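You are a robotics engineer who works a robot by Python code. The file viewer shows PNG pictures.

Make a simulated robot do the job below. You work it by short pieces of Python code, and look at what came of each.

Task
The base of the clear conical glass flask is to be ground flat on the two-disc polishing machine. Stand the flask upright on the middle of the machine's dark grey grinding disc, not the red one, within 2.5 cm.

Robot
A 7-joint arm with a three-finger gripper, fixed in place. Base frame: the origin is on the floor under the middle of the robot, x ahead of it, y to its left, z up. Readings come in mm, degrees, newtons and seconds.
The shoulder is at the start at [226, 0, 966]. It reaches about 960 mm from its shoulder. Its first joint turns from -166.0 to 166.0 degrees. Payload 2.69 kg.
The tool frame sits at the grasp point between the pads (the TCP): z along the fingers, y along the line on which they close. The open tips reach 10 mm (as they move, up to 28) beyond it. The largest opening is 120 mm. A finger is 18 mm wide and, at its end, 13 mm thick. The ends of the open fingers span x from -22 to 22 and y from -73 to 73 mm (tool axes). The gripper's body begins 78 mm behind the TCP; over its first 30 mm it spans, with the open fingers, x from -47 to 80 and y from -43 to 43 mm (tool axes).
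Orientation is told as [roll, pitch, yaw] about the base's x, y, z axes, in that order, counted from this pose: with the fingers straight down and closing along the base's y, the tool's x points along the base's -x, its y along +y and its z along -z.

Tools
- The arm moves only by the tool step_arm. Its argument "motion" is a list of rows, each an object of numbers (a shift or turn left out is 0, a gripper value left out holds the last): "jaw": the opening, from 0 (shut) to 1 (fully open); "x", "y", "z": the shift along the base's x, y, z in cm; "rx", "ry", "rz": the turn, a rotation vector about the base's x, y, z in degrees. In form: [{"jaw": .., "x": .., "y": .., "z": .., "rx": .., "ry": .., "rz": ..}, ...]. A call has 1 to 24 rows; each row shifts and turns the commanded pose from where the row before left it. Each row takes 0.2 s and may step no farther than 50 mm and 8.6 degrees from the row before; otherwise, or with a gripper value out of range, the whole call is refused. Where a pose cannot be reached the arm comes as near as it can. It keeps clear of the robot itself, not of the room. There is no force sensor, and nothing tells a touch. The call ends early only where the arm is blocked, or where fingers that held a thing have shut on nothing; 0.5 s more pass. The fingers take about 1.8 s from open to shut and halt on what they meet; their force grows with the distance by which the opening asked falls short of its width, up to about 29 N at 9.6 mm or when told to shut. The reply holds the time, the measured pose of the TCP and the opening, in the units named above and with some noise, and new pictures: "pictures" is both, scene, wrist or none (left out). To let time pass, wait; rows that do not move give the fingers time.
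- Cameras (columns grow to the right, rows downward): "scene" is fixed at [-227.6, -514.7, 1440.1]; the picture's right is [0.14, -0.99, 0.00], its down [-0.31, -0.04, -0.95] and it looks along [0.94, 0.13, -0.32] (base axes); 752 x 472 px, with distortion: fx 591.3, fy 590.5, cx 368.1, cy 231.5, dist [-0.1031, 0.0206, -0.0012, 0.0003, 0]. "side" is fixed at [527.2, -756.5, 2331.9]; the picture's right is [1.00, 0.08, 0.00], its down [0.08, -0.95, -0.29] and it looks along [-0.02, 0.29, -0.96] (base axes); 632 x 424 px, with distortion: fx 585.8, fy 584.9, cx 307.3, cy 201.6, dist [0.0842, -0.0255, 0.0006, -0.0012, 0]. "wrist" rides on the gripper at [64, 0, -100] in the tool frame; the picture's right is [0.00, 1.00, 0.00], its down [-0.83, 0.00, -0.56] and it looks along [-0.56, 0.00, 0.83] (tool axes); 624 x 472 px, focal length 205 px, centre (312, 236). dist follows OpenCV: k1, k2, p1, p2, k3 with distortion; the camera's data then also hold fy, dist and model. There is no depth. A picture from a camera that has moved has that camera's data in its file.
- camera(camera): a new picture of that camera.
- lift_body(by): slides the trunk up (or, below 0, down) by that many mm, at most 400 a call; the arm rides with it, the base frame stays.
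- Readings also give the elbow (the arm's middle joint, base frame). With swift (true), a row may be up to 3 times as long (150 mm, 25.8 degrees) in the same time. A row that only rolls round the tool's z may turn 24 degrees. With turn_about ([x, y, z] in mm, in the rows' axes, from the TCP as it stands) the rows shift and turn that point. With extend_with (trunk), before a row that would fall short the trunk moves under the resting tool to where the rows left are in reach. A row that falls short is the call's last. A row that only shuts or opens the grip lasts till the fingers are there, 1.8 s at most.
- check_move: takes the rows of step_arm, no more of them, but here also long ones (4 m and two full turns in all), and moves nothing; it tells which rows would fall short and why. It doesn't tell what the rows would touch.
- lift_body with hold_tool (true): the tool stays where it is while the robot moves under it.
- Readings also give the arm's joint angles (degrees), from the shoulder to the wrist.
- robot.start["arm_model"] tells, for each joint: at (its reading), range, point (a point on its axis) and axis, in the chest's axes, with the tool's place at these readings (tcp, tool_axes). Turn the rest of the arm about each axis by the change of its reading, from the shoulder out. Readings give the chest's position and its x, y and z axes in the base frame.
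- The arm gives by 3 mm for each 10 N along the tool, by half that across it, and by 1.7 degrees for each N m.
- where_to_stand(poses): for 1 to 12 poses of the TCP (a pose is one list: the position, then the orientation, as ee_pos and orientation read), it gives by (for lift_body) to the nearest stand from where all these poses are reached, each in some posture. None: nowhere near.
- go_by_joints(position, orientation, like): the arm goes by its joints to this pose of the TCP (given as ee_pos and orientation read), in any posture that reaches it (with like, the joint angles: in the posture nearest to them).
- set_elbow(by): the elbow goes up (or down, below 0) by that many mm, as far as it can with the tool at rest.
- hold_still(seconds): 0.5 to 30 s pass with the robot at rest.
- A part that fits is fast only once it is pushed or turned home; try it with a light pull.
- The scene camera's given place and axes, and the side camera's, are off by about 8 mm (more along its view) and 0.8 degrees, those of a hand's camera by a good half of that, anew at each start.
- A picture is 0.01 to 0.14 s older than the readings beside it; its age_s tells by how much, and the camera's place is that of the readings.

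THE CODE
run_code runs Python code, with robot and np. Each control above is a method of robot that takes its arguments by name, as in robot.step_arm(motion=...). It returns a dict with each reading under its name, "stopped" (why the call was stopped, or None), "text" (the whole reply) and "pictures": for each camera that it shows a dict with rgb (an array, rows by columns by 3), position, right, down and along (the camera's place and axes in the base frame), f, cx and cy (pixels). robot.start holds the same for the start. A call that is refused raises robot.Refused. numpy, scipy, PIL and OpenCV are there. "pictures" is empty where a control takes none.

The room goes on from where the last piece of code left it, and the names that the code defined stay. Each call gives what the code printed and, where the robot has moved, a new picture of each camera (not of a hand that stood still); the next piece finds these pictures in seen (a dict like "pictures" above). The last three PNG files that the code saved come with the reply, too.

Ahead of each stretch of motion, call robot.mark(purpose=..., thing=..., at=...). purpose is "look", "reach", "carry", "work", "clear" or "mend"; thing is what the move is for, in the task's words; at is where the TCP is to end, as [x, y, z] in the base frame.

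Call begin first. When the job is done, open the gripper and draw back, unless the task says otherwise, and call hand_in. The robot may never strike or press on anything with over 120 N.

Request:
begin()

```text
The code runs in /workdir/runs/start0.
time_s: 0.0
ee_pos: [742.4, 101.0, 959.9]
orientation: [0.0, 0.0, 0.0]
grip_width: 120.3
joint angles: [34.8, 107.8, -74.4, 86.2, -72.5, 106.0, -123.6]
elbow: [523.5, -166.2, 1085.7]
trunk travel left (down, up): [-543.0, 70.0]
chest position: [125.6, -0.1, 966.3]
chest axes: [[1.0, 0.0, 0.0], [0.0, 1.0, 0.0], [0.0, 0.0, 1.0]]
at 0 s; pictures: scene, wrist, side
```

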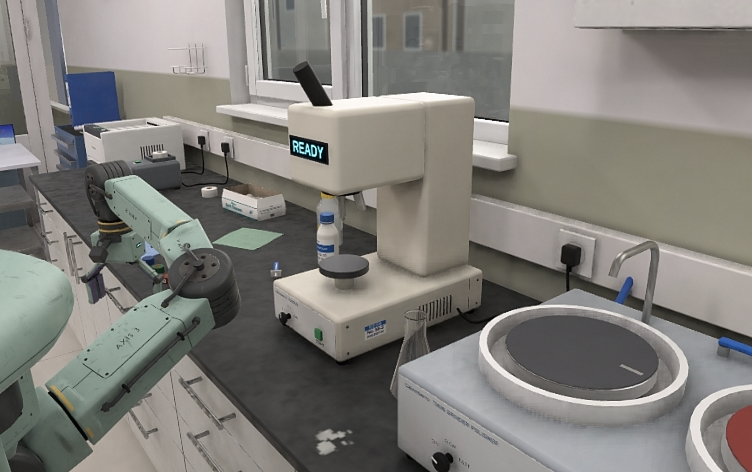

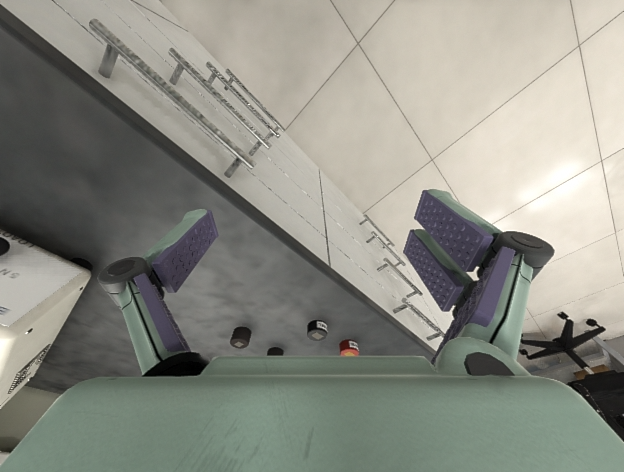

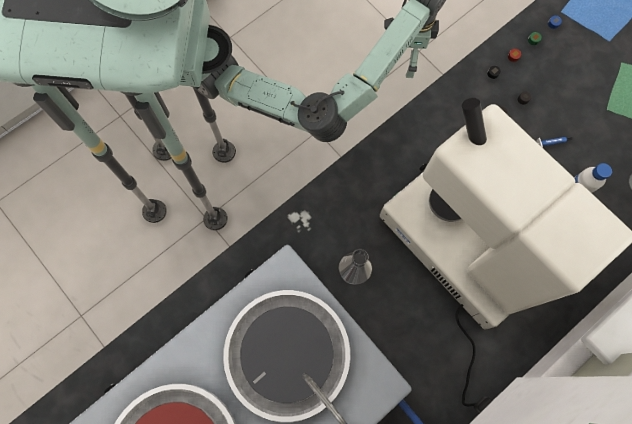

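```python
import cv2, json
from PIL import Image
S=robot.start
print(S.keys())
print(S['text'])
print(S['arm_model'])
for k,p in S['pictures'].items():
    print(k,{a:b for a,b in p.items() if a!='rgb'})
def crop(p,box,s,name):
    im=Image.fromarray(p['rgb'] if isinstance(p,dict) else p).crop(box)
    im=im.resize((im.width*s,im.height*s),Image.BICUBIC); im.save(name)
crop(S['pictures']['scene'],(370,280,490,430),7,'a.png')
crop(S['pictures']['side'],(315,225,395,305),12,'b.png')
crop(S['pictures']['scene'],(440,220,752,472),4,'c.png')
```

```text
dict_keys(['stopped', 'text', 'time_s', 'ee_pos', 'orientation', 'grip_width', 'joint angles', 'elbow', 'trunk travel left (down, up)', 'chest position', 'chest axes', 'pictures', 'arm_model'])
time_s: 0.0
ee_pos: [742.4, 101.0, 959.9]
orientation: [0.0, 0.0, 0.0]
grip_width: 120.3
joint angles: [34.8, 107.8, -74.4, 86.2, -72.5, 106.0, -123.6]
elbow: [523.5, -166.2, 1085.7]
trunk travel left (down, up): [-543.0, 70.0]
chest position: [125.6, -0.1, 966.3]
chest axes: [[1.0, 0.0, 0.0], [0.0, 1.0, 0.0], [0.0, 0.0, 1.0]]
{'at': [34.77, 107.85, -74.43, 86.22, -72.51, 105.97, -123.62], 'range': [[-164.0, 164.0], [-66.0, 124.0], [-147.0, 147.0], [2.0, 147.0], [-164.0, 164.0], [-115.0, 115.0], [-172.0, 172.0]], 'point': [[100.0, 0.0, 100.0], [100.0, 0.0, 0.0], [184.4, -58.6, 33.1], [398.5, -165.9, 119.4], [486.2, -94.7, 161.3], [616.5, 101.3, 228.6], [616.5, 101.3, 158.6]], 'axis': [[0.0, 0.0, -1.0], [-0.5703, -0.8214, 0.0], [0.7819, -0.5429, 0.3065], [-0.3956, -0.0521, 0.9169], [0.5323, 0.8006, 0.2751], [-0.8328, 0.5536, 0.0], [0.0001, 0.0, -1.0]], 'slides': [False, False, False, False, False, False, False], 'tcp': [616.5, 101.3, -6.8], 'tool_axes': [[-1.0, 0.0, -0.0001], [0.0, 1.0, 0.0], [0.0001, 0.0, -1.0]]}
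scene {'position': array([-227.6, -514.7, 1440.1]), 'right': array([ 0.1357, -0.9908,  0.    ]), 'down': array([-0.3131, -0.0429, -0.9488]), 'along': array([ 0.94  ,  0.1287, -0.316 ]), 'f': 591.3, 'cx': 368.1, 'cy': 231.5, 'fy': 590.5, 'dist': array([-0.1031,  0.0206, -0.0012,  0.0003,  0.    ]), 'model': 'radial', 'age_s': 0.038}
wrist {'position': array([ 678.1,  101.9, 1058.9]), 'right': array([-4.8e-03,  1.0e+00,  2.0e-04]), 'down': array([0.8308, 0.0039, 0.5566]), 'along': array([ 0.5566,  0.0029, -0.8308]), 'f': 204.9, 'cx': 312.0, 'cy': 236.0, 'age_s': 0.036}
side {'position': array([ 527.2, -756.5, 2331.9]), 'right': array([0.9966, 0.0823, 0.    ]), 'down': array([ 0.0787, -0.9532, -0.2918]), 'along': array([-0.024 ,  0.2909, -0.9565]), 'f': 585.8, 'cx': 307.3, 'cy': 201.6, 'fy': 584.9, 'dist': array([ 0.0842, -0.0255,  0.0006, -0.0012,  0.    ]), 'model': 'radial', 'age_s': 0.023}
at 0 s; pictures: a.png, b.png, c.png
```

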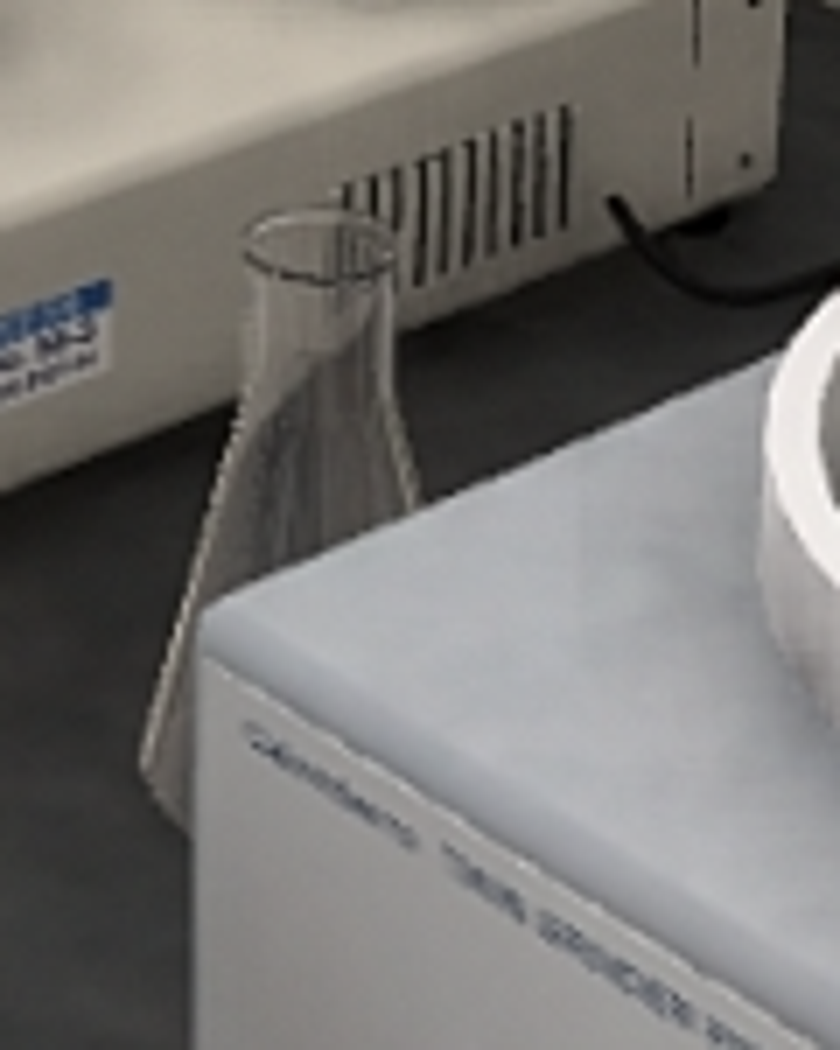

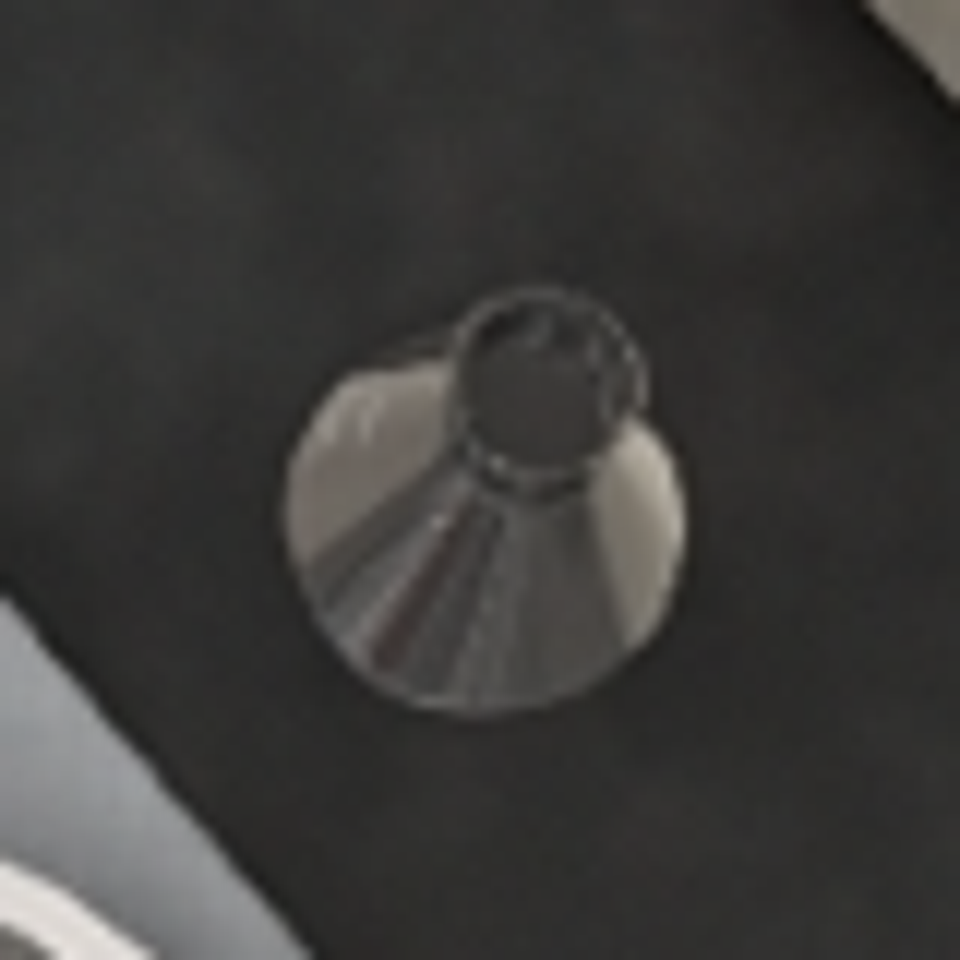

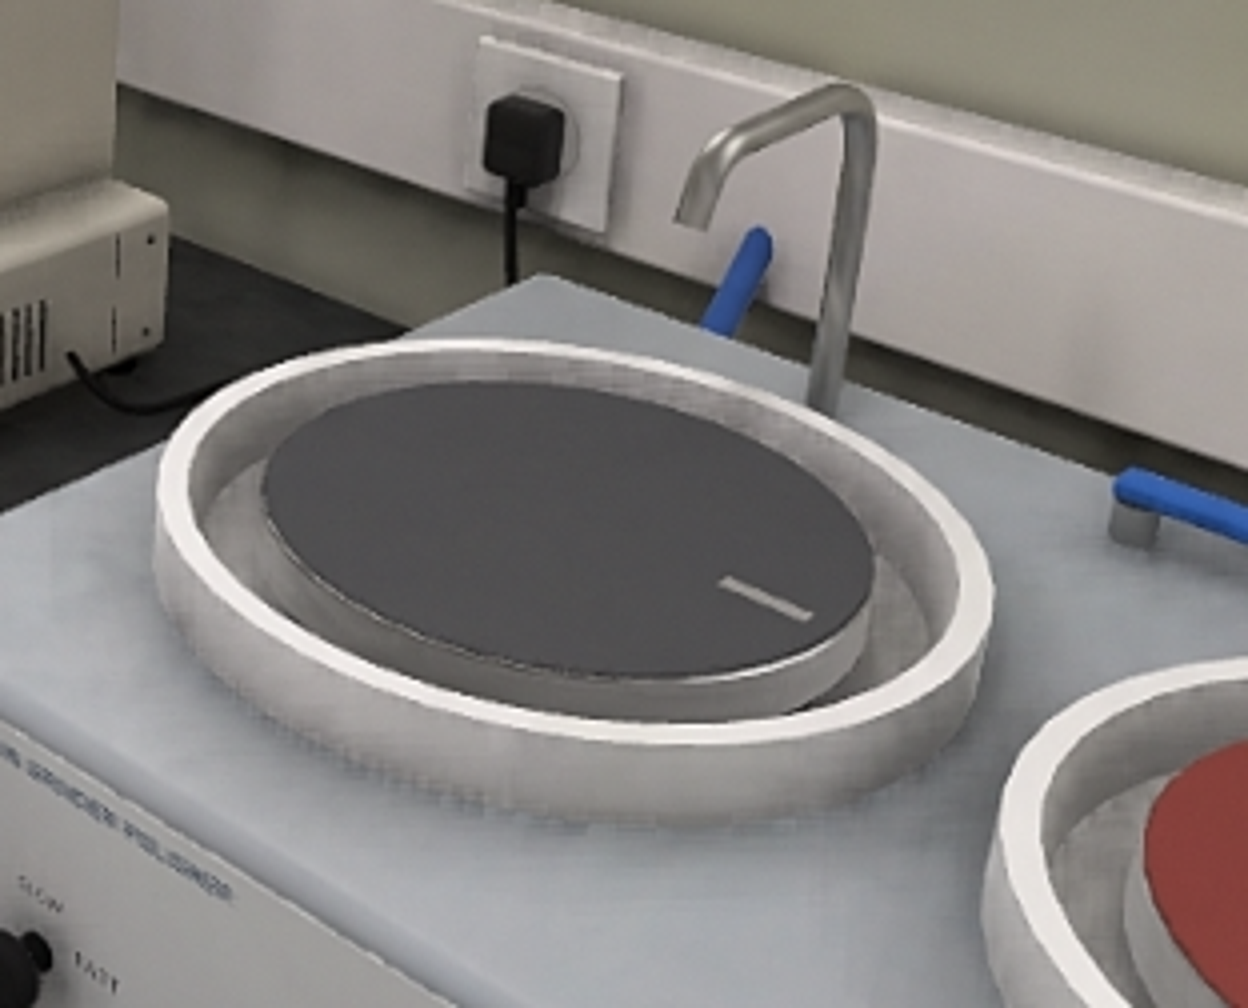

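```python
def avg(name,n=8):
    L=[robot.camera(camera=name)['pictures'][name] for _ in range(n)]
    p=dict(L[0]); p['rgb']=np.mean([l['rgb'] for l in L],0).round().astype(np.uint8); return p
sc=avg('scene'); sd=avg('side'); w0=avg('wrist')
crop(sd,(200,200,440,424),5,'a.png')
crop(sd,(370,0,632,340),4,'b.png')
crop(sc,(250,50,500,472),3,'c.png')
```

```text
at 0 s; pictures: a.png, b.png, c.png
```

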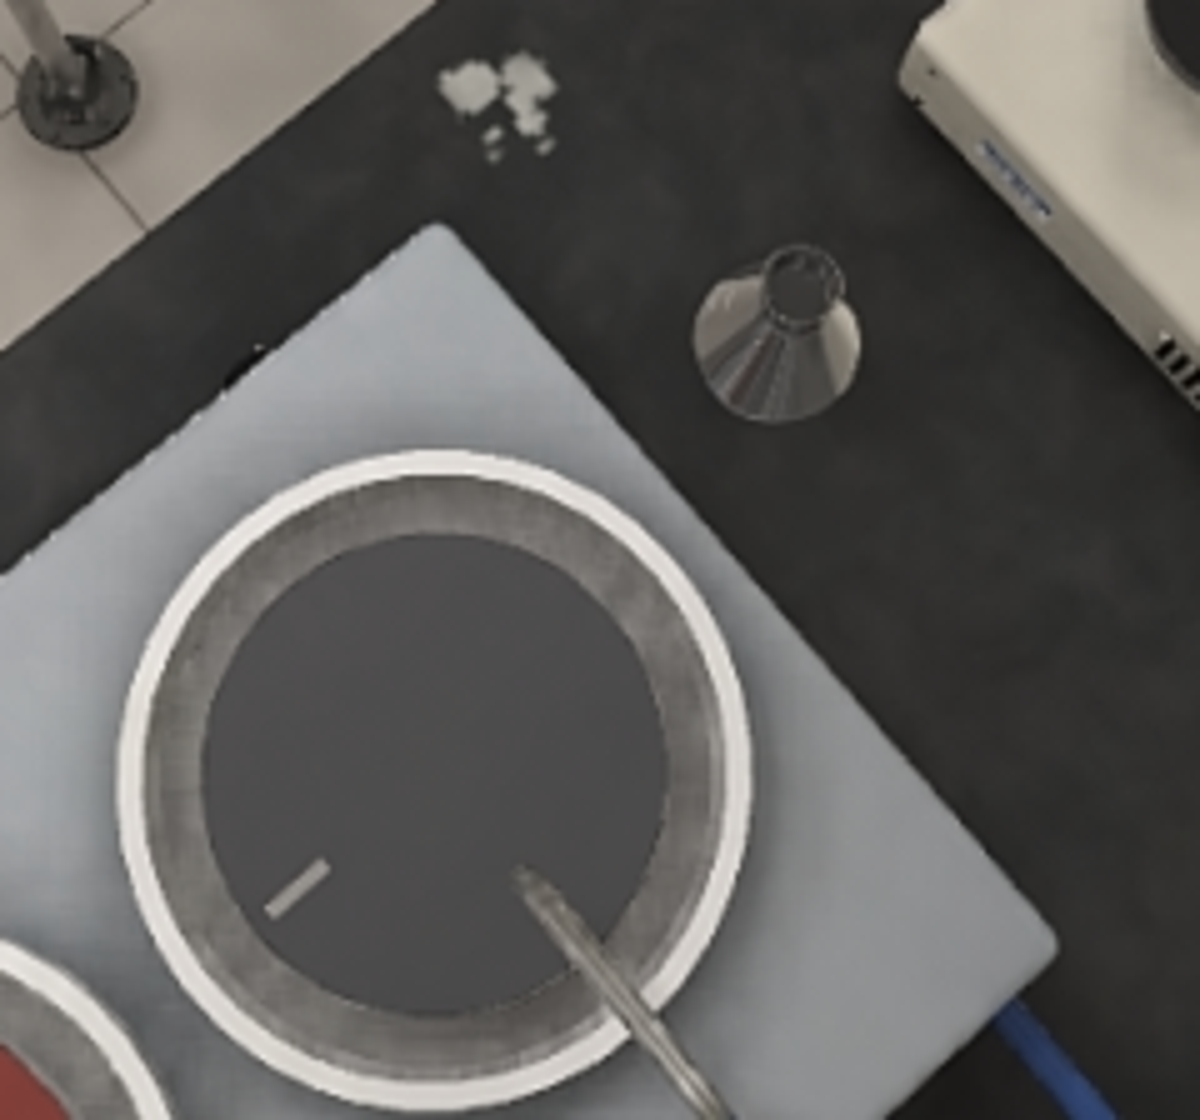

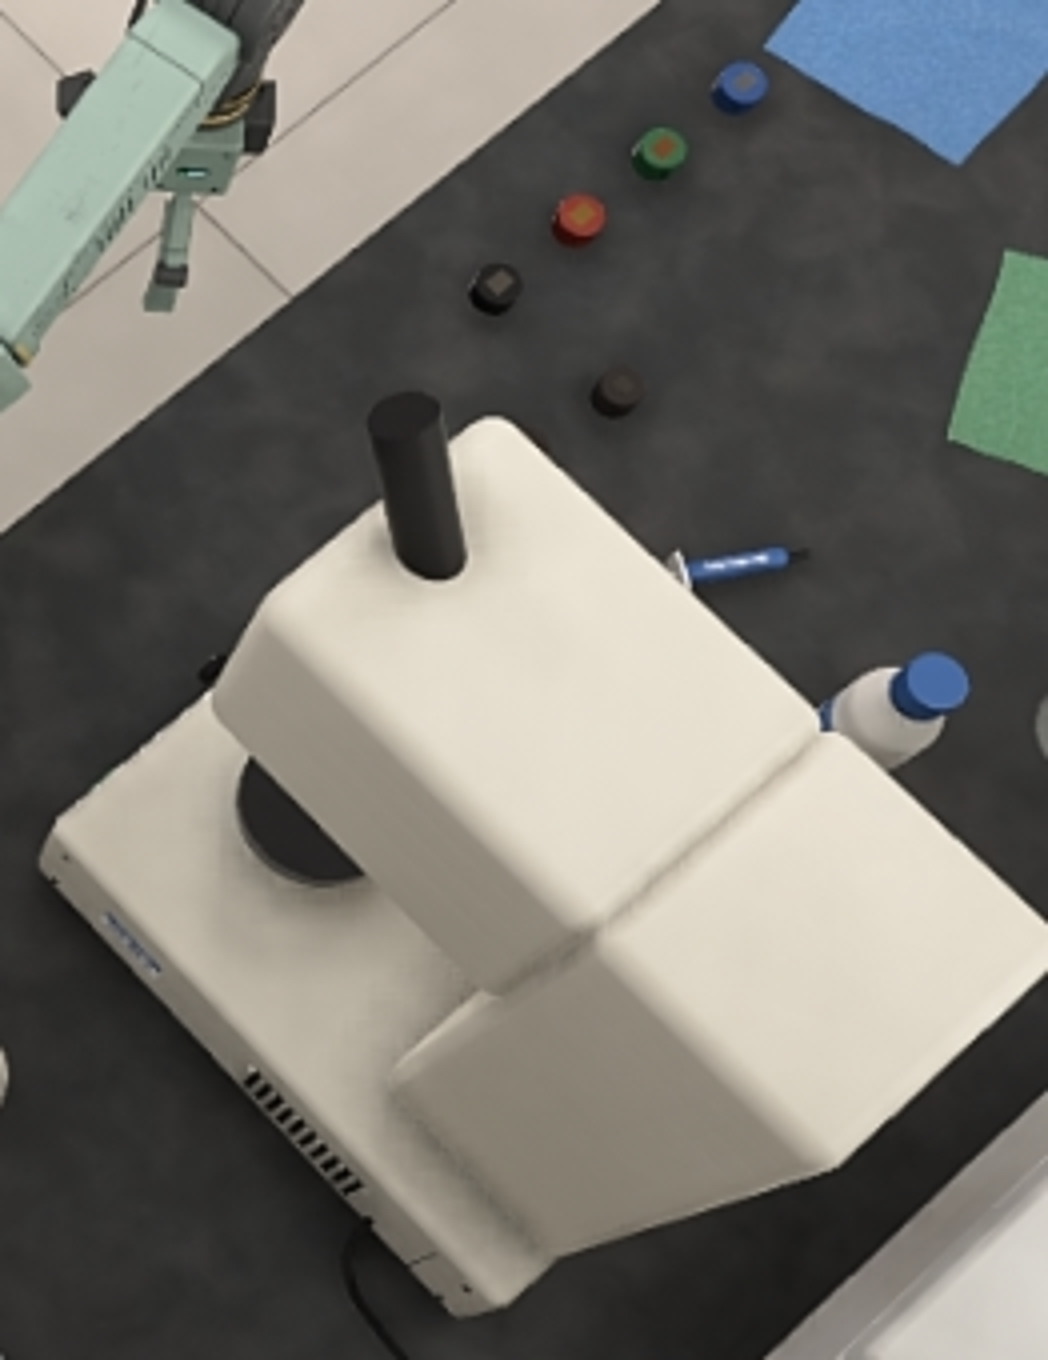

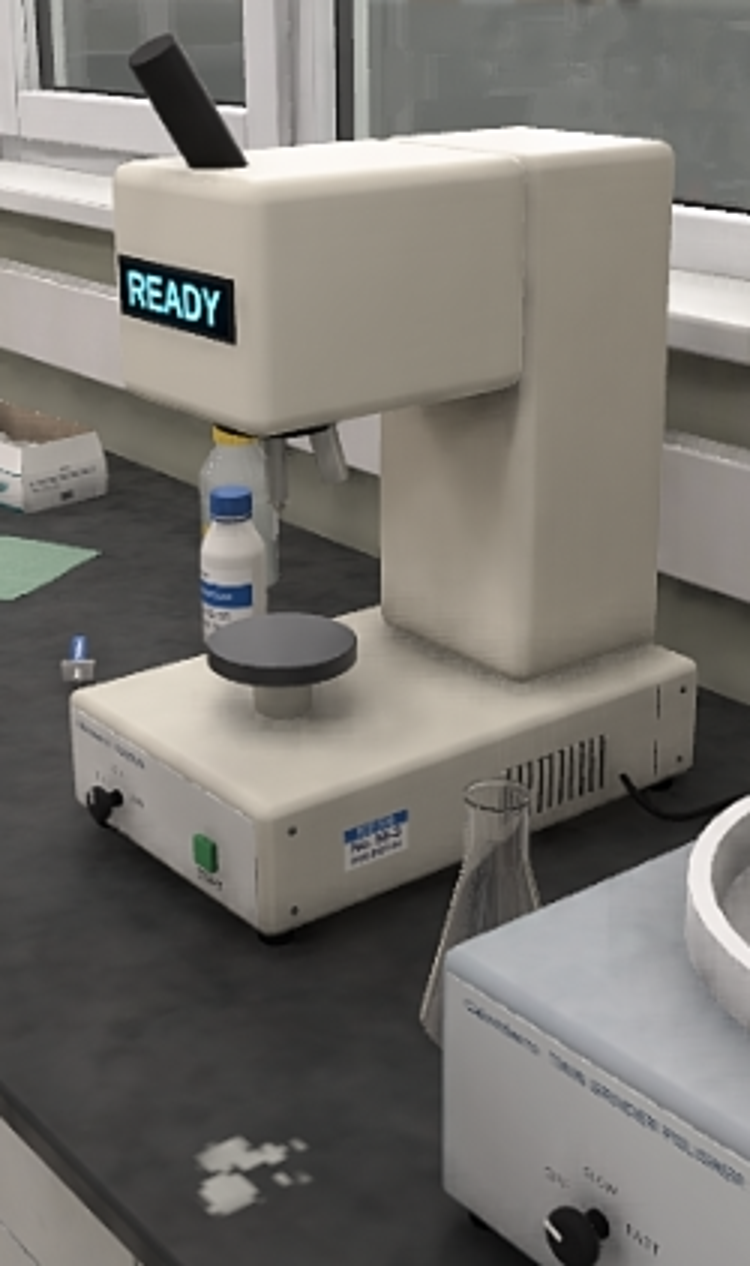

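```python
def ray(p,uv):
    K=np.array([[p['f'],0,p['cx']],[0,p.get('fy',p['f']),p['cy']],[0,0,1.]])
    n=cv2.undistortPoints(np.array([[uv]],float),K,np.array(p.get('dist',np.zeros(5)),float))[0,0]
    d=n[0]*np.array(p['right'])+n[1]*np.array(p['down'])+np.array(p['along'])
    return np.array(p['position'],float),d/np.linalg.norm(d)
def proj(p,X):
    X=np.atleast_2d(X).astype(float)-p['position']
    R=np.array([p['right'],p['down'],p['along']]); c=X@R.T
    K=np.array([[p['f'],0,p['cx']],[0,p.get('fy',p['f']),p['cy']],[0,0,1.]])
    return cv2.projectPoints(c,np.zeros(3),np.zeros(3),K,np.array(p.get('dist',np.zeros(5)),float))[0][:,0]
def tri(*obs):
    A=np.zeros((3,3));b=np.zeros(3);R=[ray(p,uv) for p,uv in obs]
    for o,d in R:
        M=np.eye(3)-np.outer(d,d);A+=M;b+=M@o
    X=np.linalg.solve(A,b)
    return X,[np.round((np.eye(3)-np.outer(d,d))@(X-o),1) for o,d in R]
def onz(p,uv,z):
    o,d=ray(p,uv);return o+d*(z-o[2])/d[2]
def px(x0,y0,s): return lambda X,Y:(x0+X/s-.5,y0+Y/s-.5)
A1=px(370,280,7);B1=px(315,225,12);C1=px(440,220,4)
A2=px(200,200,5);B2=px(370,0,4);C2=px(250,50,3)
pairs={'mouth':(A1(320,246),B1(550,382)),
'mark_in':(C1(724,581),A2(326,865)),
'mark_out':(C1(810,617),A2(269,913)),
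'corner_front':(A1(203,612),A2(437,226)),
'corner_back':(C1(547,274),A2(1055,945)),
'tap_tip':(C1(690,222),A2(522,875)),
'stain1':(C2(228,1193),A2(470,86)),
'stain_dot':(C2(298,1144),A2(545,147)),
'stain_dot2':(C2(303,1178),A2(493,155)),
'stain_dot3':(C2(282,1180),A2(492,136)),
'screw_up':(C2(292,831),B2(66,857)),
'screw_low':(C2(294,911),B2(54,880)),
'screw_back':(C2(683,690),B2(467,1288)),
'eyepiece':(C2(151,48),B2(405,415)),
'cap':(C2(231,491),B2(937,682)),
'head_front_near':(C2(265,185),B2(272,605)),
'head_front_near_low':(C2(262,432),B2(213,708)),
'col_back_near':(C2(670,145),B2(832,1160)),
}
for k,(a,b) in pairs.items():
    X,r=tri((sc,a),(sd,b));print(k,X.round(1),r[0])
```

```text
mouth [ 625.6 -475.2 1016.3] [-0.1 -1.4 -0.3]
mark_in [ 438.4 -743.5 1054.7] [-0.8 -2.4  0. ]
mark_out [ 417.2 -763.9 1056. ] [-0.9 -2.5  0.1]
corner_front [ 456.4 -463.2 1021.4] [-0.1 -1.3 -0.3]
corner_back [ 745.5 -749.6 1025.1] [-0.5 -2.1 -0.1]
tap_tip [ 520.6 -741.3 1142. ] [-0.9 -2.9 -0. ]
stain1 [ 458.6 -358.   876.9] [-0.   0.5  0.1]
stain_dot [ 499.8 -386.3  877.5] [-0.  -0.5 -0.1]
stain_dot2 [ 473.7 -393.   877.8] [-0.  -0.3 -0.1]
stain_dot3 [ 472.2 -382.8  876.6] [-0.  -0.2 -0.1]
screw_up [ 686.5 -352.4  955.1] [ 0.  -0.5 -0.1]
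screw_low [ 685.7 -352.8  902.2] [ 0.  -0.3 -0.1]
screw_back [ 924.9 -588.5  957. ] [-0.3 -2.2 -0.3]
eyepiece [ 774.2 -264.  1392.5] [ 0.6 -2.6 -1.2]
cap [1184.4 -216.6 1009.2] [ 0.2 -1.9 -0.7]
head_front_near [ 733.  -332.7 1322.8] [-0.1  0.5  0.2]
head_front_near_low [ 732.3 -331.2 1182.8] [ 0.2 -1.7 -0.6]
col_back_near [ 971.4 -563.2 1323.9] [-0.2 -4.  -0.9]
at 0 s; pictures: none, as the robot has not moved
```

```python
from scipy.optimize import least_squares
from scipy.spatial.transform import Rotation as Rot
def circ(P):
    P=np.array(P)[:,:2];A=np.c_[2*P,np.ones(len(P))];s=np.linalg.lstsq(A,(P**2).sum(1),rcond=None)[0]
    r=np.sqrt(s[2]+s[0]**2+s[1]**2);return s[:2].round(1),round(r,1),np.round(np.linalg.norm(P-s[:2],axis=1)-r,1)
dsd=[A2(*q) for q in [(435,533),(203,775),(668,775),(435,1016),(270,605),(600,603),(270,945)]]
dsc=[C1(*q) for q in [(263,485),(874,570),(500,380),(660,677),(400,624),(750,438),(320,414),(800,655)]]
for z in (1050,1055,1060):
    print(z,circ([onz(sd,q,z) for q in dsd]),circ([onz(sc,q,z) for q in dsc]))
print('mouth',circ([onz(sd,B1(*q),1016) for q in [(453,385),(648,380),(550,286),(548,478)]]),circ([onz(sc,A1(*q),1016) for q in [(242,245),(398,250),(320,209),(320,283)]]))
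print('base',circ([onz(sd,B1(*q),885) for q in [(283,515),(688,520),(480,716),(345,378),(345,665),(630,660)]]))
a=ray(sc,A1(255,320));b=ray(sc,A1(392,325));D=np.linalg.norm(np.array([625.6,-475.2,998])-a[0]);print('neck',D*np.linalg.norm(a[1]-b[1]))
# silhouette profile
def prof(p,uv,c):
    o,d=ray(p,uv);t=((np.array(c)-o[:2])@d[:2])/(d[:2]@d[:2]);X=o+t*d;return round(np.linalg.norm(X[:2]-c),1),round(X[2],1)
c0=onz(sc,A1(320,246),1016.6)[:2];print(c0)
for q in [(243,245),(256,290),(250,380),(240,410),(200,555),(140,770),(180,830),(392,300),(394,390),(420,500)]: print(q,prof(sc,A1(*q),c0))
rsd=[A2(*q) for q in [(435,449),(116,780),(752,780),(435,1110)]]
rsc=[C1(*q) for q in [(157,490),(994,600),(470,339),(670,744)]]
for z in (1050,1055,1060,1065): print(z,circ([onz(sd,q,z) for q in rsd]),circ([onz(sc,q,z) for q in rsc]))
crop(sc,(60,140,260,340),5,'a.png')
crop(sd,(180,0,460,160),4,'b.png')
crop(sc,(0,0,752,472),2,'c.png')
```

```text
1050 (array([ 479.1, -703.3]), np.float64(97.7), array([-0.2,  0. ,  0.4,  0.1,  0.5, -0.4, -0.4])) (array([ 487.1, -700.9]), np.float64(98.2), array([ 0.3, -0.6,  0.5, -0.3,  0.7,  0.6, -1.3, -0. ]))
1055 (array([ 479.3, -703.5]), np.float64(97.4), array([-0.2,  0. ,  0.4,  0.1,  0.5, -0.4, -0.4])) (array([ 477.9, -698.6]), np.float64(97.0), array([ 0.3, -0.6,  0.5, -0.3,  0.7,  0.6, -1.3, -0. ]))
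1060 (array([ 479.4, -703.7]), np.float64(97.0), array([-0.2,  0. ,  0.4,  0.1,  0.5, -0.4, -0.4])) (array([ 468.7, -696.2]), np.float64(95.7), array([ 0.3, -0.6,  0.5, -0.2,  0.7,  0.6, -1.3, -0. ]))
mouth (array([ 625.6, -476.5]), np.float64(18.5), array([-0., -0.,  0.,  0.])) (array([ 627.2, -473.7]), np.float64(18.4), array([-0.6, -0.6,  0.5,  0.6]))
base (array([ 623.3, -478.8]), np.float64(41.7), array([ 0.2,  0.5, -0.7, -0.5,  0.7, -0.3]))
neck 31.39662314536293
[ 625.58399445 -473.7967129 ]
(243, 245) (np.float64(17.5), np.float64(1016.3))
(256, 290) (np.float64(14.3), np.float64(1004.9))
(250, 380) (np.float64(15.2), np.float64(981.6))
(240, 410) (np.float64(17.3), np.float64(973.7))
(200, 555) (np.float64(25.9), np.float64(934.9))
(140, 770) (np.float64(39.2), np.float64(875.3))
(180, 830) (np.float64(29.3), np.float64(858.2))
(392, 300) (np.float64(16.8), np.float64(1003.7))
(394, 390) (np.float64(18.1), np.float64(980.5))
(420, 500) (np.float64(25.1), np.float64(952.1))
1050 (array([ 478.7, -703.1]), np.float64(133.7), array([-0.1,  0.2,  0.2, -0.2])) (array([ 488. , -700.8]), np.float64(133.4), array([ 0.5,  0.5, -0.4, -0.6]))
1055 (array([ 478.9, -703.3]), np.float64(133.2), array([-0.1,  0.2,  0.2, -0.2])) (array([ 478.8, -698.4]), np.float64(131.7), array([ 0.5,  0.5, -0.4, -0.6]))
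1060 (array([ 479.1, -703.6]), np.float64(132.7), array([-0.1,  0.2,  0.2, -0.2])) (array([ 469.6, -696. ]), np.float64(130.0), array([ 0.5,  0.5, -0.4, -0.5]))
1065 (array([ 479.3, -703.8]), np.float64(132.1), array([-0.1,  0.2,  0.2, -0.2])) (array([ 460.4, -693.6]), np.float64(128.3), array([ 0.4,  0.5, -0.4, -0.5]))
at 0 s; pictures: a.png, b.png, c.png
```

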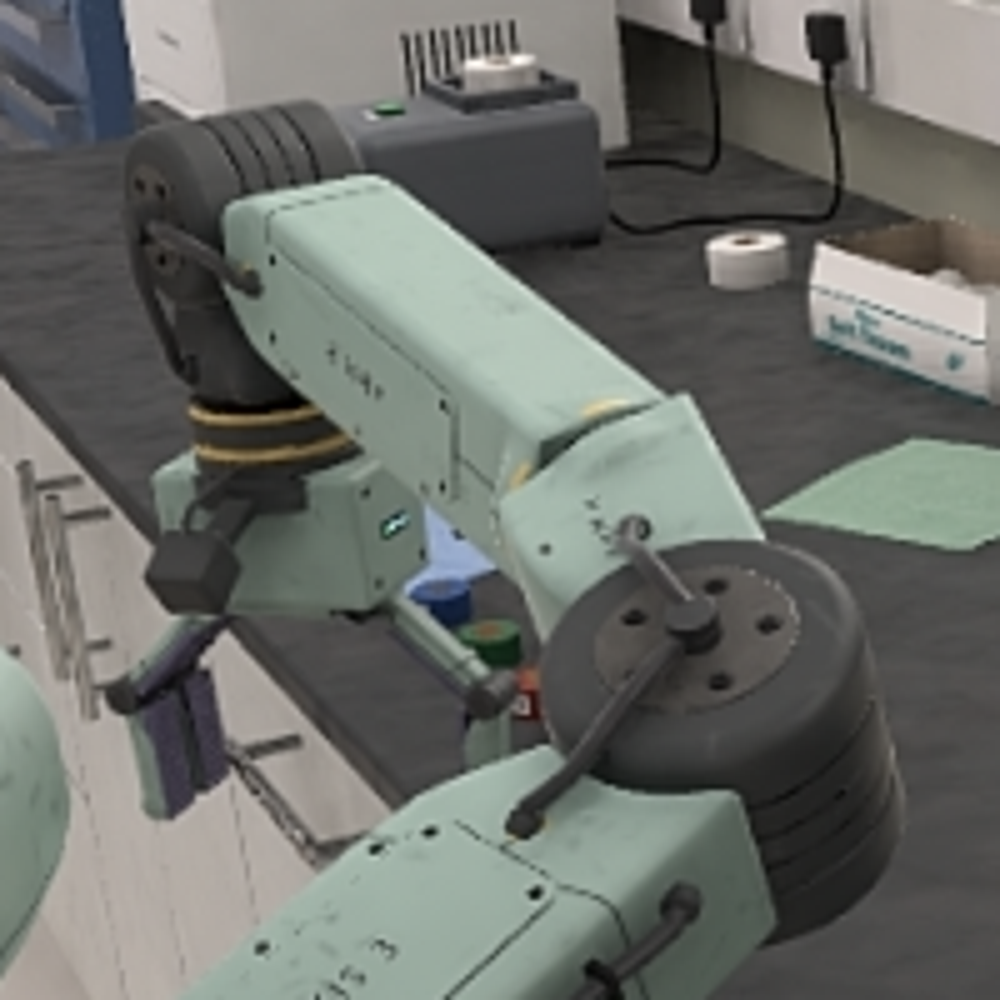

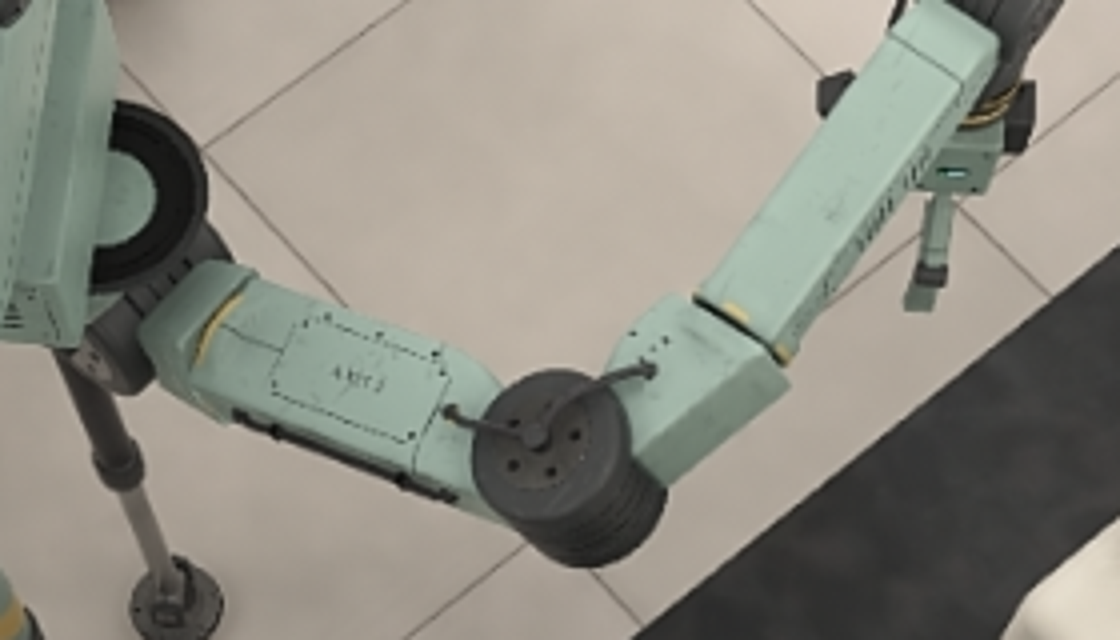

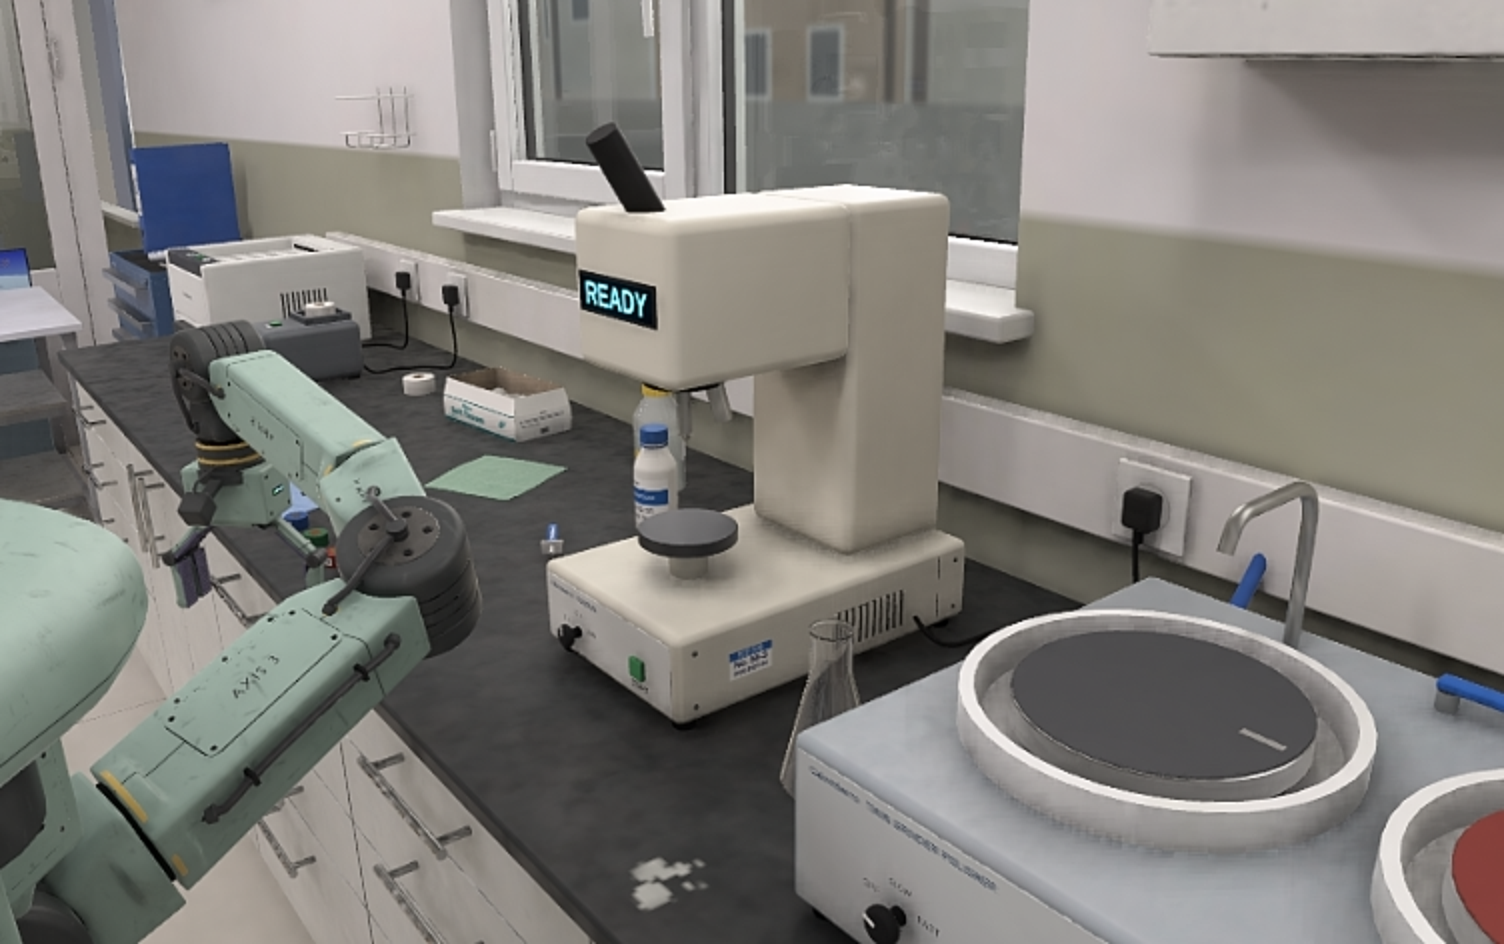

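```python
M=S['arm_model'];R0=np.diag([-1.,1,-1])
def Rof(o): return Rot.from_euler('xyz',o,degrees=True).as_matrix()@R0
def oOf(R): return Rot.from_matrix(R@R0).as_euler('xyz',degrees=True)
def fk(q,chest=np.array([125.6,-.1,966.3])):
    R=np.eye(3);t=np.zeros(3);pts=[];ax=[]
    for i in range(7):
        p=np.array(M['point'][i]);a=np.array(M['axis'][i]);a=a/np.linalg.norm(a)
        pts.append(R@p+t+chest);ax.append(R@a)
        Ri=Rot.from_rotvec(a*np.radians(q[i]-M['at'][i])).as_matrix()
        t=R@(p-Ri@p)+t;R=R@Ri
    return R@np.array(M['tcp'])+t+chest,R@np.array(M['tool_axes']).T,np.array(pts),np.array(ax)
def ik(q,P,Rt):
    q=np.array(q,float)
    for _ in range(30):
        p,R,pts,ax=fk(q)
        e=np.r_[(P-p)/300,Rot.from_matrix(Rt@R.T).as_rotvec()]
        J=np.vstack([np.cross(ax,p-pts).T/300,ax.T])
        q+=np.degrees(J.T@np.linalg.solve(J@J.T+1e-4*np.eye(6),e))*.6
    return q
U=np.array([1,-1,0])/2**.5;V=np.array([1,1,0])/2**.5;Z=np.array([0,0,1.])
def uvz(P): return np.round([P@U,P@V,P[2]],0)
print('edge',uvz(onz(sd,A2(0,352),877)),uvz(onz(sd,B2(660,0),877)))
def rows_from(P0,Ra,poses,jaws=None):
    rows=[];p=np.array(P0,float);R=Ra
    for i,(P,Rn) in enumerate(poses):
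        d=(P-p)/10;r=Rot.from_matrix(Rn@R.T).as_rotvec(degrees=True)
        row=dict(x=d[0],y=d[1],z=d[2],rx=r[0],ry=r[1],rz=r[2])
        if jaws is not None and jaws[i] is not None: row['jaw']=jaws[i]
        rows.append({k:round(float(v),4) for k,v in row.items()});p=P;R=Rn
    return rows
def ease(n,a=.25):
    t=(np.arange(n)+.5)/n;v=np.minimum(1,np.minimum(t,1-t)/a);return np.cumsum(v)/v.sum()
def bez(C,s):
    C=np.array(C,float);t=np.linspace(0,1,400)[:,None,None];B=np.repeat(C[None],400,0)
    while B.shape[1]>1: B=B[:,:-1]*(1-t)+B[:,1:]*t
    B=B[:,0];L=np.r_[0,np.cumsum(np.linalg.norm(np.diff(B,axis=0),axis=1))];L/=L[-1]
    return np.array([np.interp(s,L,B[:,k]) for k in range(3)]).T
def slerp(Ra,Rb,s):
    r=Rot.from_matrix(Rb@Ra.T).as_rotvec();return [Rot.from_rotvec(r*x).as_matrix()@Ra for x in s]
P0=np.array(S['ee_pos']);Ra=Rof(S['orientation'])
G=np.array([625,-476,1000.]);Dp=np.array([479,-701,1178.])
for name,Rg in (('under',Rof([0,-65,-45])),('top',Rof([0,65,135]))):
    pre=G-100*Rg[:,2];s=ease(22)
    Ps=bez([P0,P0+[-120,-120,70],pre-110*Rg[:,2],pre],s);Rs=slerp(Ra,Rg,s)
    rows=rows_from(P0,Ra,list(zip(Ps,Rs)))
    print(name,robot.check_move(motion=rows)['text'])
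    q=S['joint angles']
    for i,(P,R) in enumerate(list(zip(Ps,Rs))+[(G,Rg),(G+[0,0,110],Rg),(G+[0,0,220],Rg),((G+Dp)/2+[0,0,130],Rg),(Dp+[0,0,40],Rg),(Dp,Rg)]):
        q=ik(q,P,R);pts=fk(q)[2]
        if i%3==0 or i>20: print(i,q.round(0),'tcp',uvz(P),'wr',uvz(pts[5]),'el',uvz(pts[3]))
```

```text
edge [ 531. -196.  877.] [ 528. 1007.  877.]
under every row is in reach
0 [  35.  108.  -74.   87.  -73.  106. -123.] tcp [454. 593. 961.] wr [ 452.  593. 1197.] el [ 488.  250. 1087.]
3 [  44.  110.  -70.   97.  -73.  105. -118.] tcp [457. 548. 978.] wr [ 434.  540. 1212.] el [ 493.  201. 1101.]
6 [  61.  112.  -61.  113.  -75.  105. -112.] tcp [ 474.  455. 1007.] wr [ 408.  434. 1232.] el [ 483.  100. 1116.]
9 [  78.  109.  -51.  125.  -81.  106. -111.] tcp [ 505.  357. 1031.] wr [ 393.  330. 1237.] el [ 4.530e+02 -1.000e+00  1.105e+03]
12 [  94.  101.  -44.  132.  -90.  106. -117.] tcp [ 546.  261. 1049.] wr [ 394.  235. 1227.] el [ 406.  -87. 1063.]
15 [ 106.   92.  -43.  134. -105.  100. -126.] tcp [ 600.  171. 1059.] wr [ 413.  154. 1202.] el [ 355. -143. 1002.]
18 [ 111.   84.  -49.  132. -121.   91. -130.] tcp [ 662.  112. 1052.] wr [ 454.  107. 1163.] el [ 332. -158.  949.]
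21 [ 110.   81.  -53.  131. -128.   87. -129.] tcp [ 688.  105. 1042.] wr [ 475.  105. 1142.] el [ 335. -155.  933.]
22 [ 105.   79.  -61.  118. -137.   78. -133.] tcp [ 779.  105. 1000.] wr [ 565.  105. 1100.] el [ 367. -132.  913.]
23 [ 100.   90.  -51.  109. -127.   83. -136.] tcp [ 779.  105. 1110.] wr [ 565.  105. 1210.] el [ 388. -120.  989.]
24 [  95.  102.  -44.   95. -119.   86. -142.] tcp [ 779.  105. 1220.] wr [ 565.  105. 1320.] el [ 400.  -92. 1065.]
25 [ 101.   98.  -41.   82. -115.   79. -159.] tcp [ 806.  -26. 1219.] wr [ 593.  -26. 1319.] el [ 376. -119. 1044.]
26 [ 101.  100.  -38.   59. -110.   74. -181.] tcp [ 834. -157. 1218.] wr [ 621. -157. 1318.] el [ 375. -117. 1056.]
27 [ 103.   94.  -40.   67. -112.   72. -179.] tcp [ 834. -157. 1178.] wr [ 621. -157. 1278.] el [ 367. -132. 1021.]
top would fall short: row 8, 9, 10, 11, 12, 13, 14, 15, 16, 17, 18, 19, 20, 21 (row 8: joint 2, 6 at its end (1 is at the shoulder); short by 12.0 mm and 3.0 degrees; another posture of the arm reaches the last pose; with extend_with the robot looks for a place from which the rows are in reach)
0 [  35.  108.  -74.   86.  -72.  106. -124.] tcp [454. 593. 961.] wr [ 453.  595. 1197.] el [ 488.  252. 1087.]
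3 [  38.  110.  -73.   90.  -71.  113. -133.] tcp [457. 548. 978.] wr [ 443.  574. 1212.] el [ 488.  233. 1100.]
6 [  47.  113.  -69.  100.  -72.  124. -154.] tcp [ 474.  455. 1007.] wr [ 424.  521. 1227.] el [ 486.  181. 1120.]
9 [  60.  114.  -63.  113.  -80.  131. -182.] tcp [ 505.  357. 1031.] wr [ 405.  444. 1226.] el [ 480.  105. 1125.]
12 [  79.  110.  -55.  127.  -96.  129. -219.] tcp [ 546.  261. 1049.] wr [ 396.  343. 1211.] el [4.520e+02 1.000e+00 1.109e+03]
15 [ 101.  101.  -51.  135. -113.  112. -261.] tcp [ 600.  171. 1059.] wr [ 410.  224. 1187.] el [ 379. -113. 1058.]
18 [ 113.   90.  -54.  133. -123.   89. -295.] tcp [ 662.  112. 1052.] wr [ 452.  127. 1158.] el [ 319. -165.  990.]
21 [ 115.   88.  -57.  131. -125.   81. -305.] tcp [ 688.  105. 1042.] wr [ 475.  105. 1142.] el [ 312. -169.  970.]
22 [ 108.   85.  -66.  118. -134.   73. -308.] tcp [ 779.  105. 1000.] wr [ 565.  105. 1099.] el [ 353. -146.  950.]
23 [ 104.   95.  -56.  109. -123.   77. -312.] tcp [ 779.  105. 1110.] wr [ 565.  105. 1209.] el [ 368. -131. 1020.]
24 [  99.  106.  -49.   95. -114.   81. -319.] tcp [ 779.  105. 1220.] wr [ 565.  105. 1319.] el [ 379. -101. 1089.]
25 [ 105.  102.  -46.   82. -110.   75. -337.] tcp [ 806.  -26. 1219.] wr [ 593.  -26. 1318.] el [ 358. -127. 1063.]
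26 [ 103.  102.  -44.   59. -105.   71. -360.] tcp [ 834. -157. 1218.] wr [ 621. -157. 1317.] el [ 362. -123. 1067.]
27 [ 106.   97.  -45.   67. -106.   69. -357.] tcp [ 834. -157. 1178.] wr [ 621. -157. 1277.] el [ 353. -138. 1035.]
at 0 s; pictures: scene, wrist, side
```

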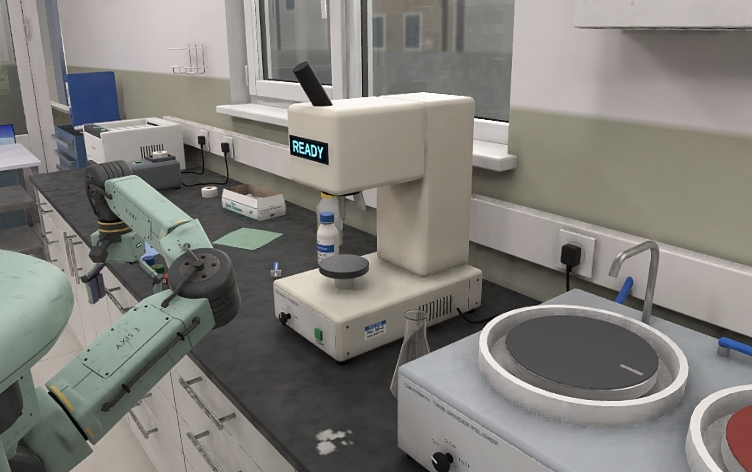

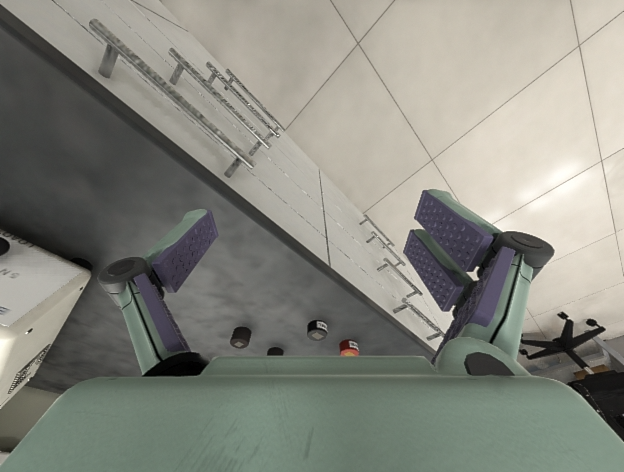

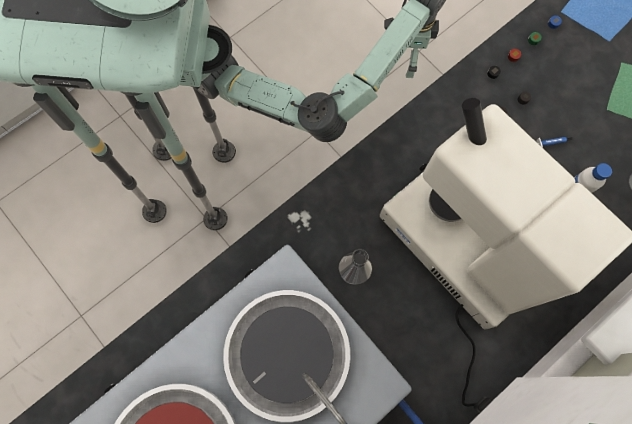

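```python
for tilt in (20,25):
  for yawD in (-45,-55,-62):
    Rg=Rof([0,-(90-tilt),-45]);Rd=Rof([0,-(90-tilt),yawD])
    pre=G-100*Rg[:,2];s=np.arange(1,9)/8
    Ps=bez([P0,P0+[-120,-120,70],pre-110*Rg[:,2],pre],s);Rs=slerp(Ra,Rg,s)
    poses=list(zip(Ps,Rs))+[(G,Rg),(G+[0,0,200],Rg),((G+Dp)/2+[0,0,135],slerp(Rg,Rd,[.5])[0]),(Dp+[0,0,35],Rd),(Dp,Rd),(Dp-130*Rd[:,2],Rd)]
    print(tilt,yawD,robot.check_move(motion=rows_from(P0,Ra,poses))['text'])
```

```text
20 -45 would fall short: row 12, 14 (row 12: joint 7 at its end (1 is at the shoulder); short by 14.0 mm and 0.0 degrees; another posture of the arm reaches the last pose; with extend_with the robot looks for a place from which the rows are in reach)
20 -55 every row is in reach
20 -62 every row is in reach
25 -45 would fall short: row 12, 13, 14 (row 12: joint 7 at its end (1 is at the shoulder); short by 28.0 mm and 0.0 degrees; another posture of the arm reaches the last pose; with extend_with the robot looks for a place from which the rows are in reach)
25 -55 every row is in reach
25 -62 every row is in reach
at 0 s; pictures: scene, wrist, side
```

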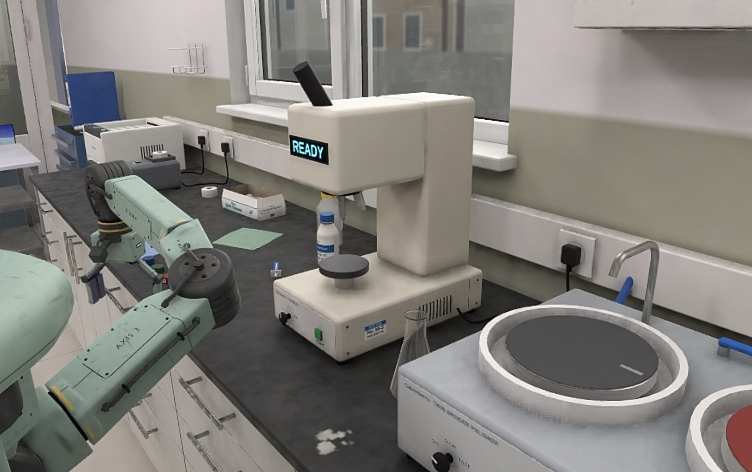

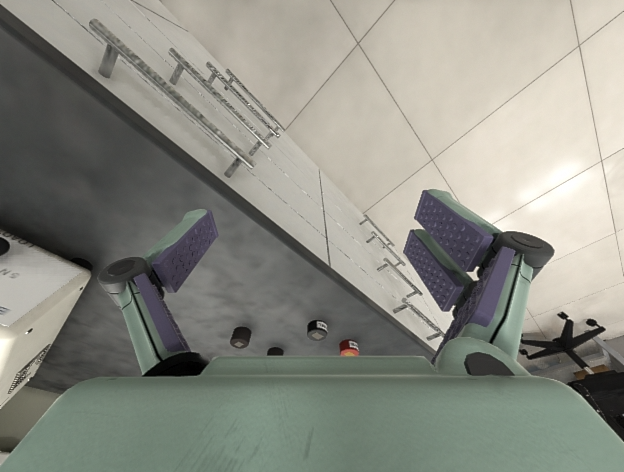

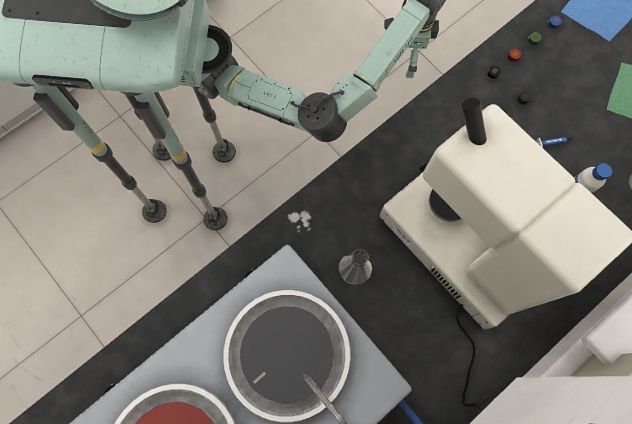

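```python
Rg=Rof([0,-70,-45]);pre=G-100*Rg[:,2];s=ease(22)
Ps=bez([P0,P0+[-120,-120,70],pre-110*Rg[:,2],pre],s);Rs=slerp(Ra,Rg,s)
jaws=[None]*22;jaws[8]=0.65
rows=rows_from(P0,Ra,list(zip(Ps,Rs)),jaws)
c=robot.check_move(motion=rows)['text'];print(c)
if 'every row' in c:
    robot.mark(purpose='reach',thing='clear conical glass flask',at=G.tolist())
    r1=robot.step_arm(motion=rows);print(r1['text'])
    cmdP,cmdR=pre,Rg
    sc1=avg('scene');sd1=avg('side');w1=avg('wrist')
    crop(w1,(162,20,462,380),4,'a.png');crop(sc1,(280,230,480,430),6,'b.png');crop(sd1,(250,150,400,300),8,'c.png')
    print(pre,{a:b for a,b in w1.items() if a!='rgb'})
```

```text
every row is in reach
time_s: 4.9
ee_pos: [558.4, -409.6, 1033.7]
orientation: [0.3, -69.9, -45.2]
grip_width: 77.9
joint angles: [116.6, 84.2, -58.7, 134.7, -131.9, 78.7, -123.2]
elbow: [93.9, -332.7, 944.8]
joints allow a turn about the tool's z of: [340.0, -20.0]
trunk travel left (down, up): [-543.0, 70.0]
chest position: [125.7, 0.1, 964.8]
chest axes: [[1.0, 0.0, 0.0], [0.0, 1.0, 0.0], [0.0, 0.0, 1.0]]
[ 558.55369756 -409.55369756 1034.20201433] {'position': array([ 474.4, -327.6, 1006.2]), 'right': array([ 0.7045,  0.7097, -0.0029]), 'down': array([-0.1663,  0.169 ,  0.9714]), 'along': array([ 0.6899, -0.6839,  0.2371]), 'f': 204.9, 'cx': 312.0, 'cy': 236.0, 'age_s': 0.047}
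at 5 s; pictures: scene, wrist, side, a.png, b.png, c.png
```

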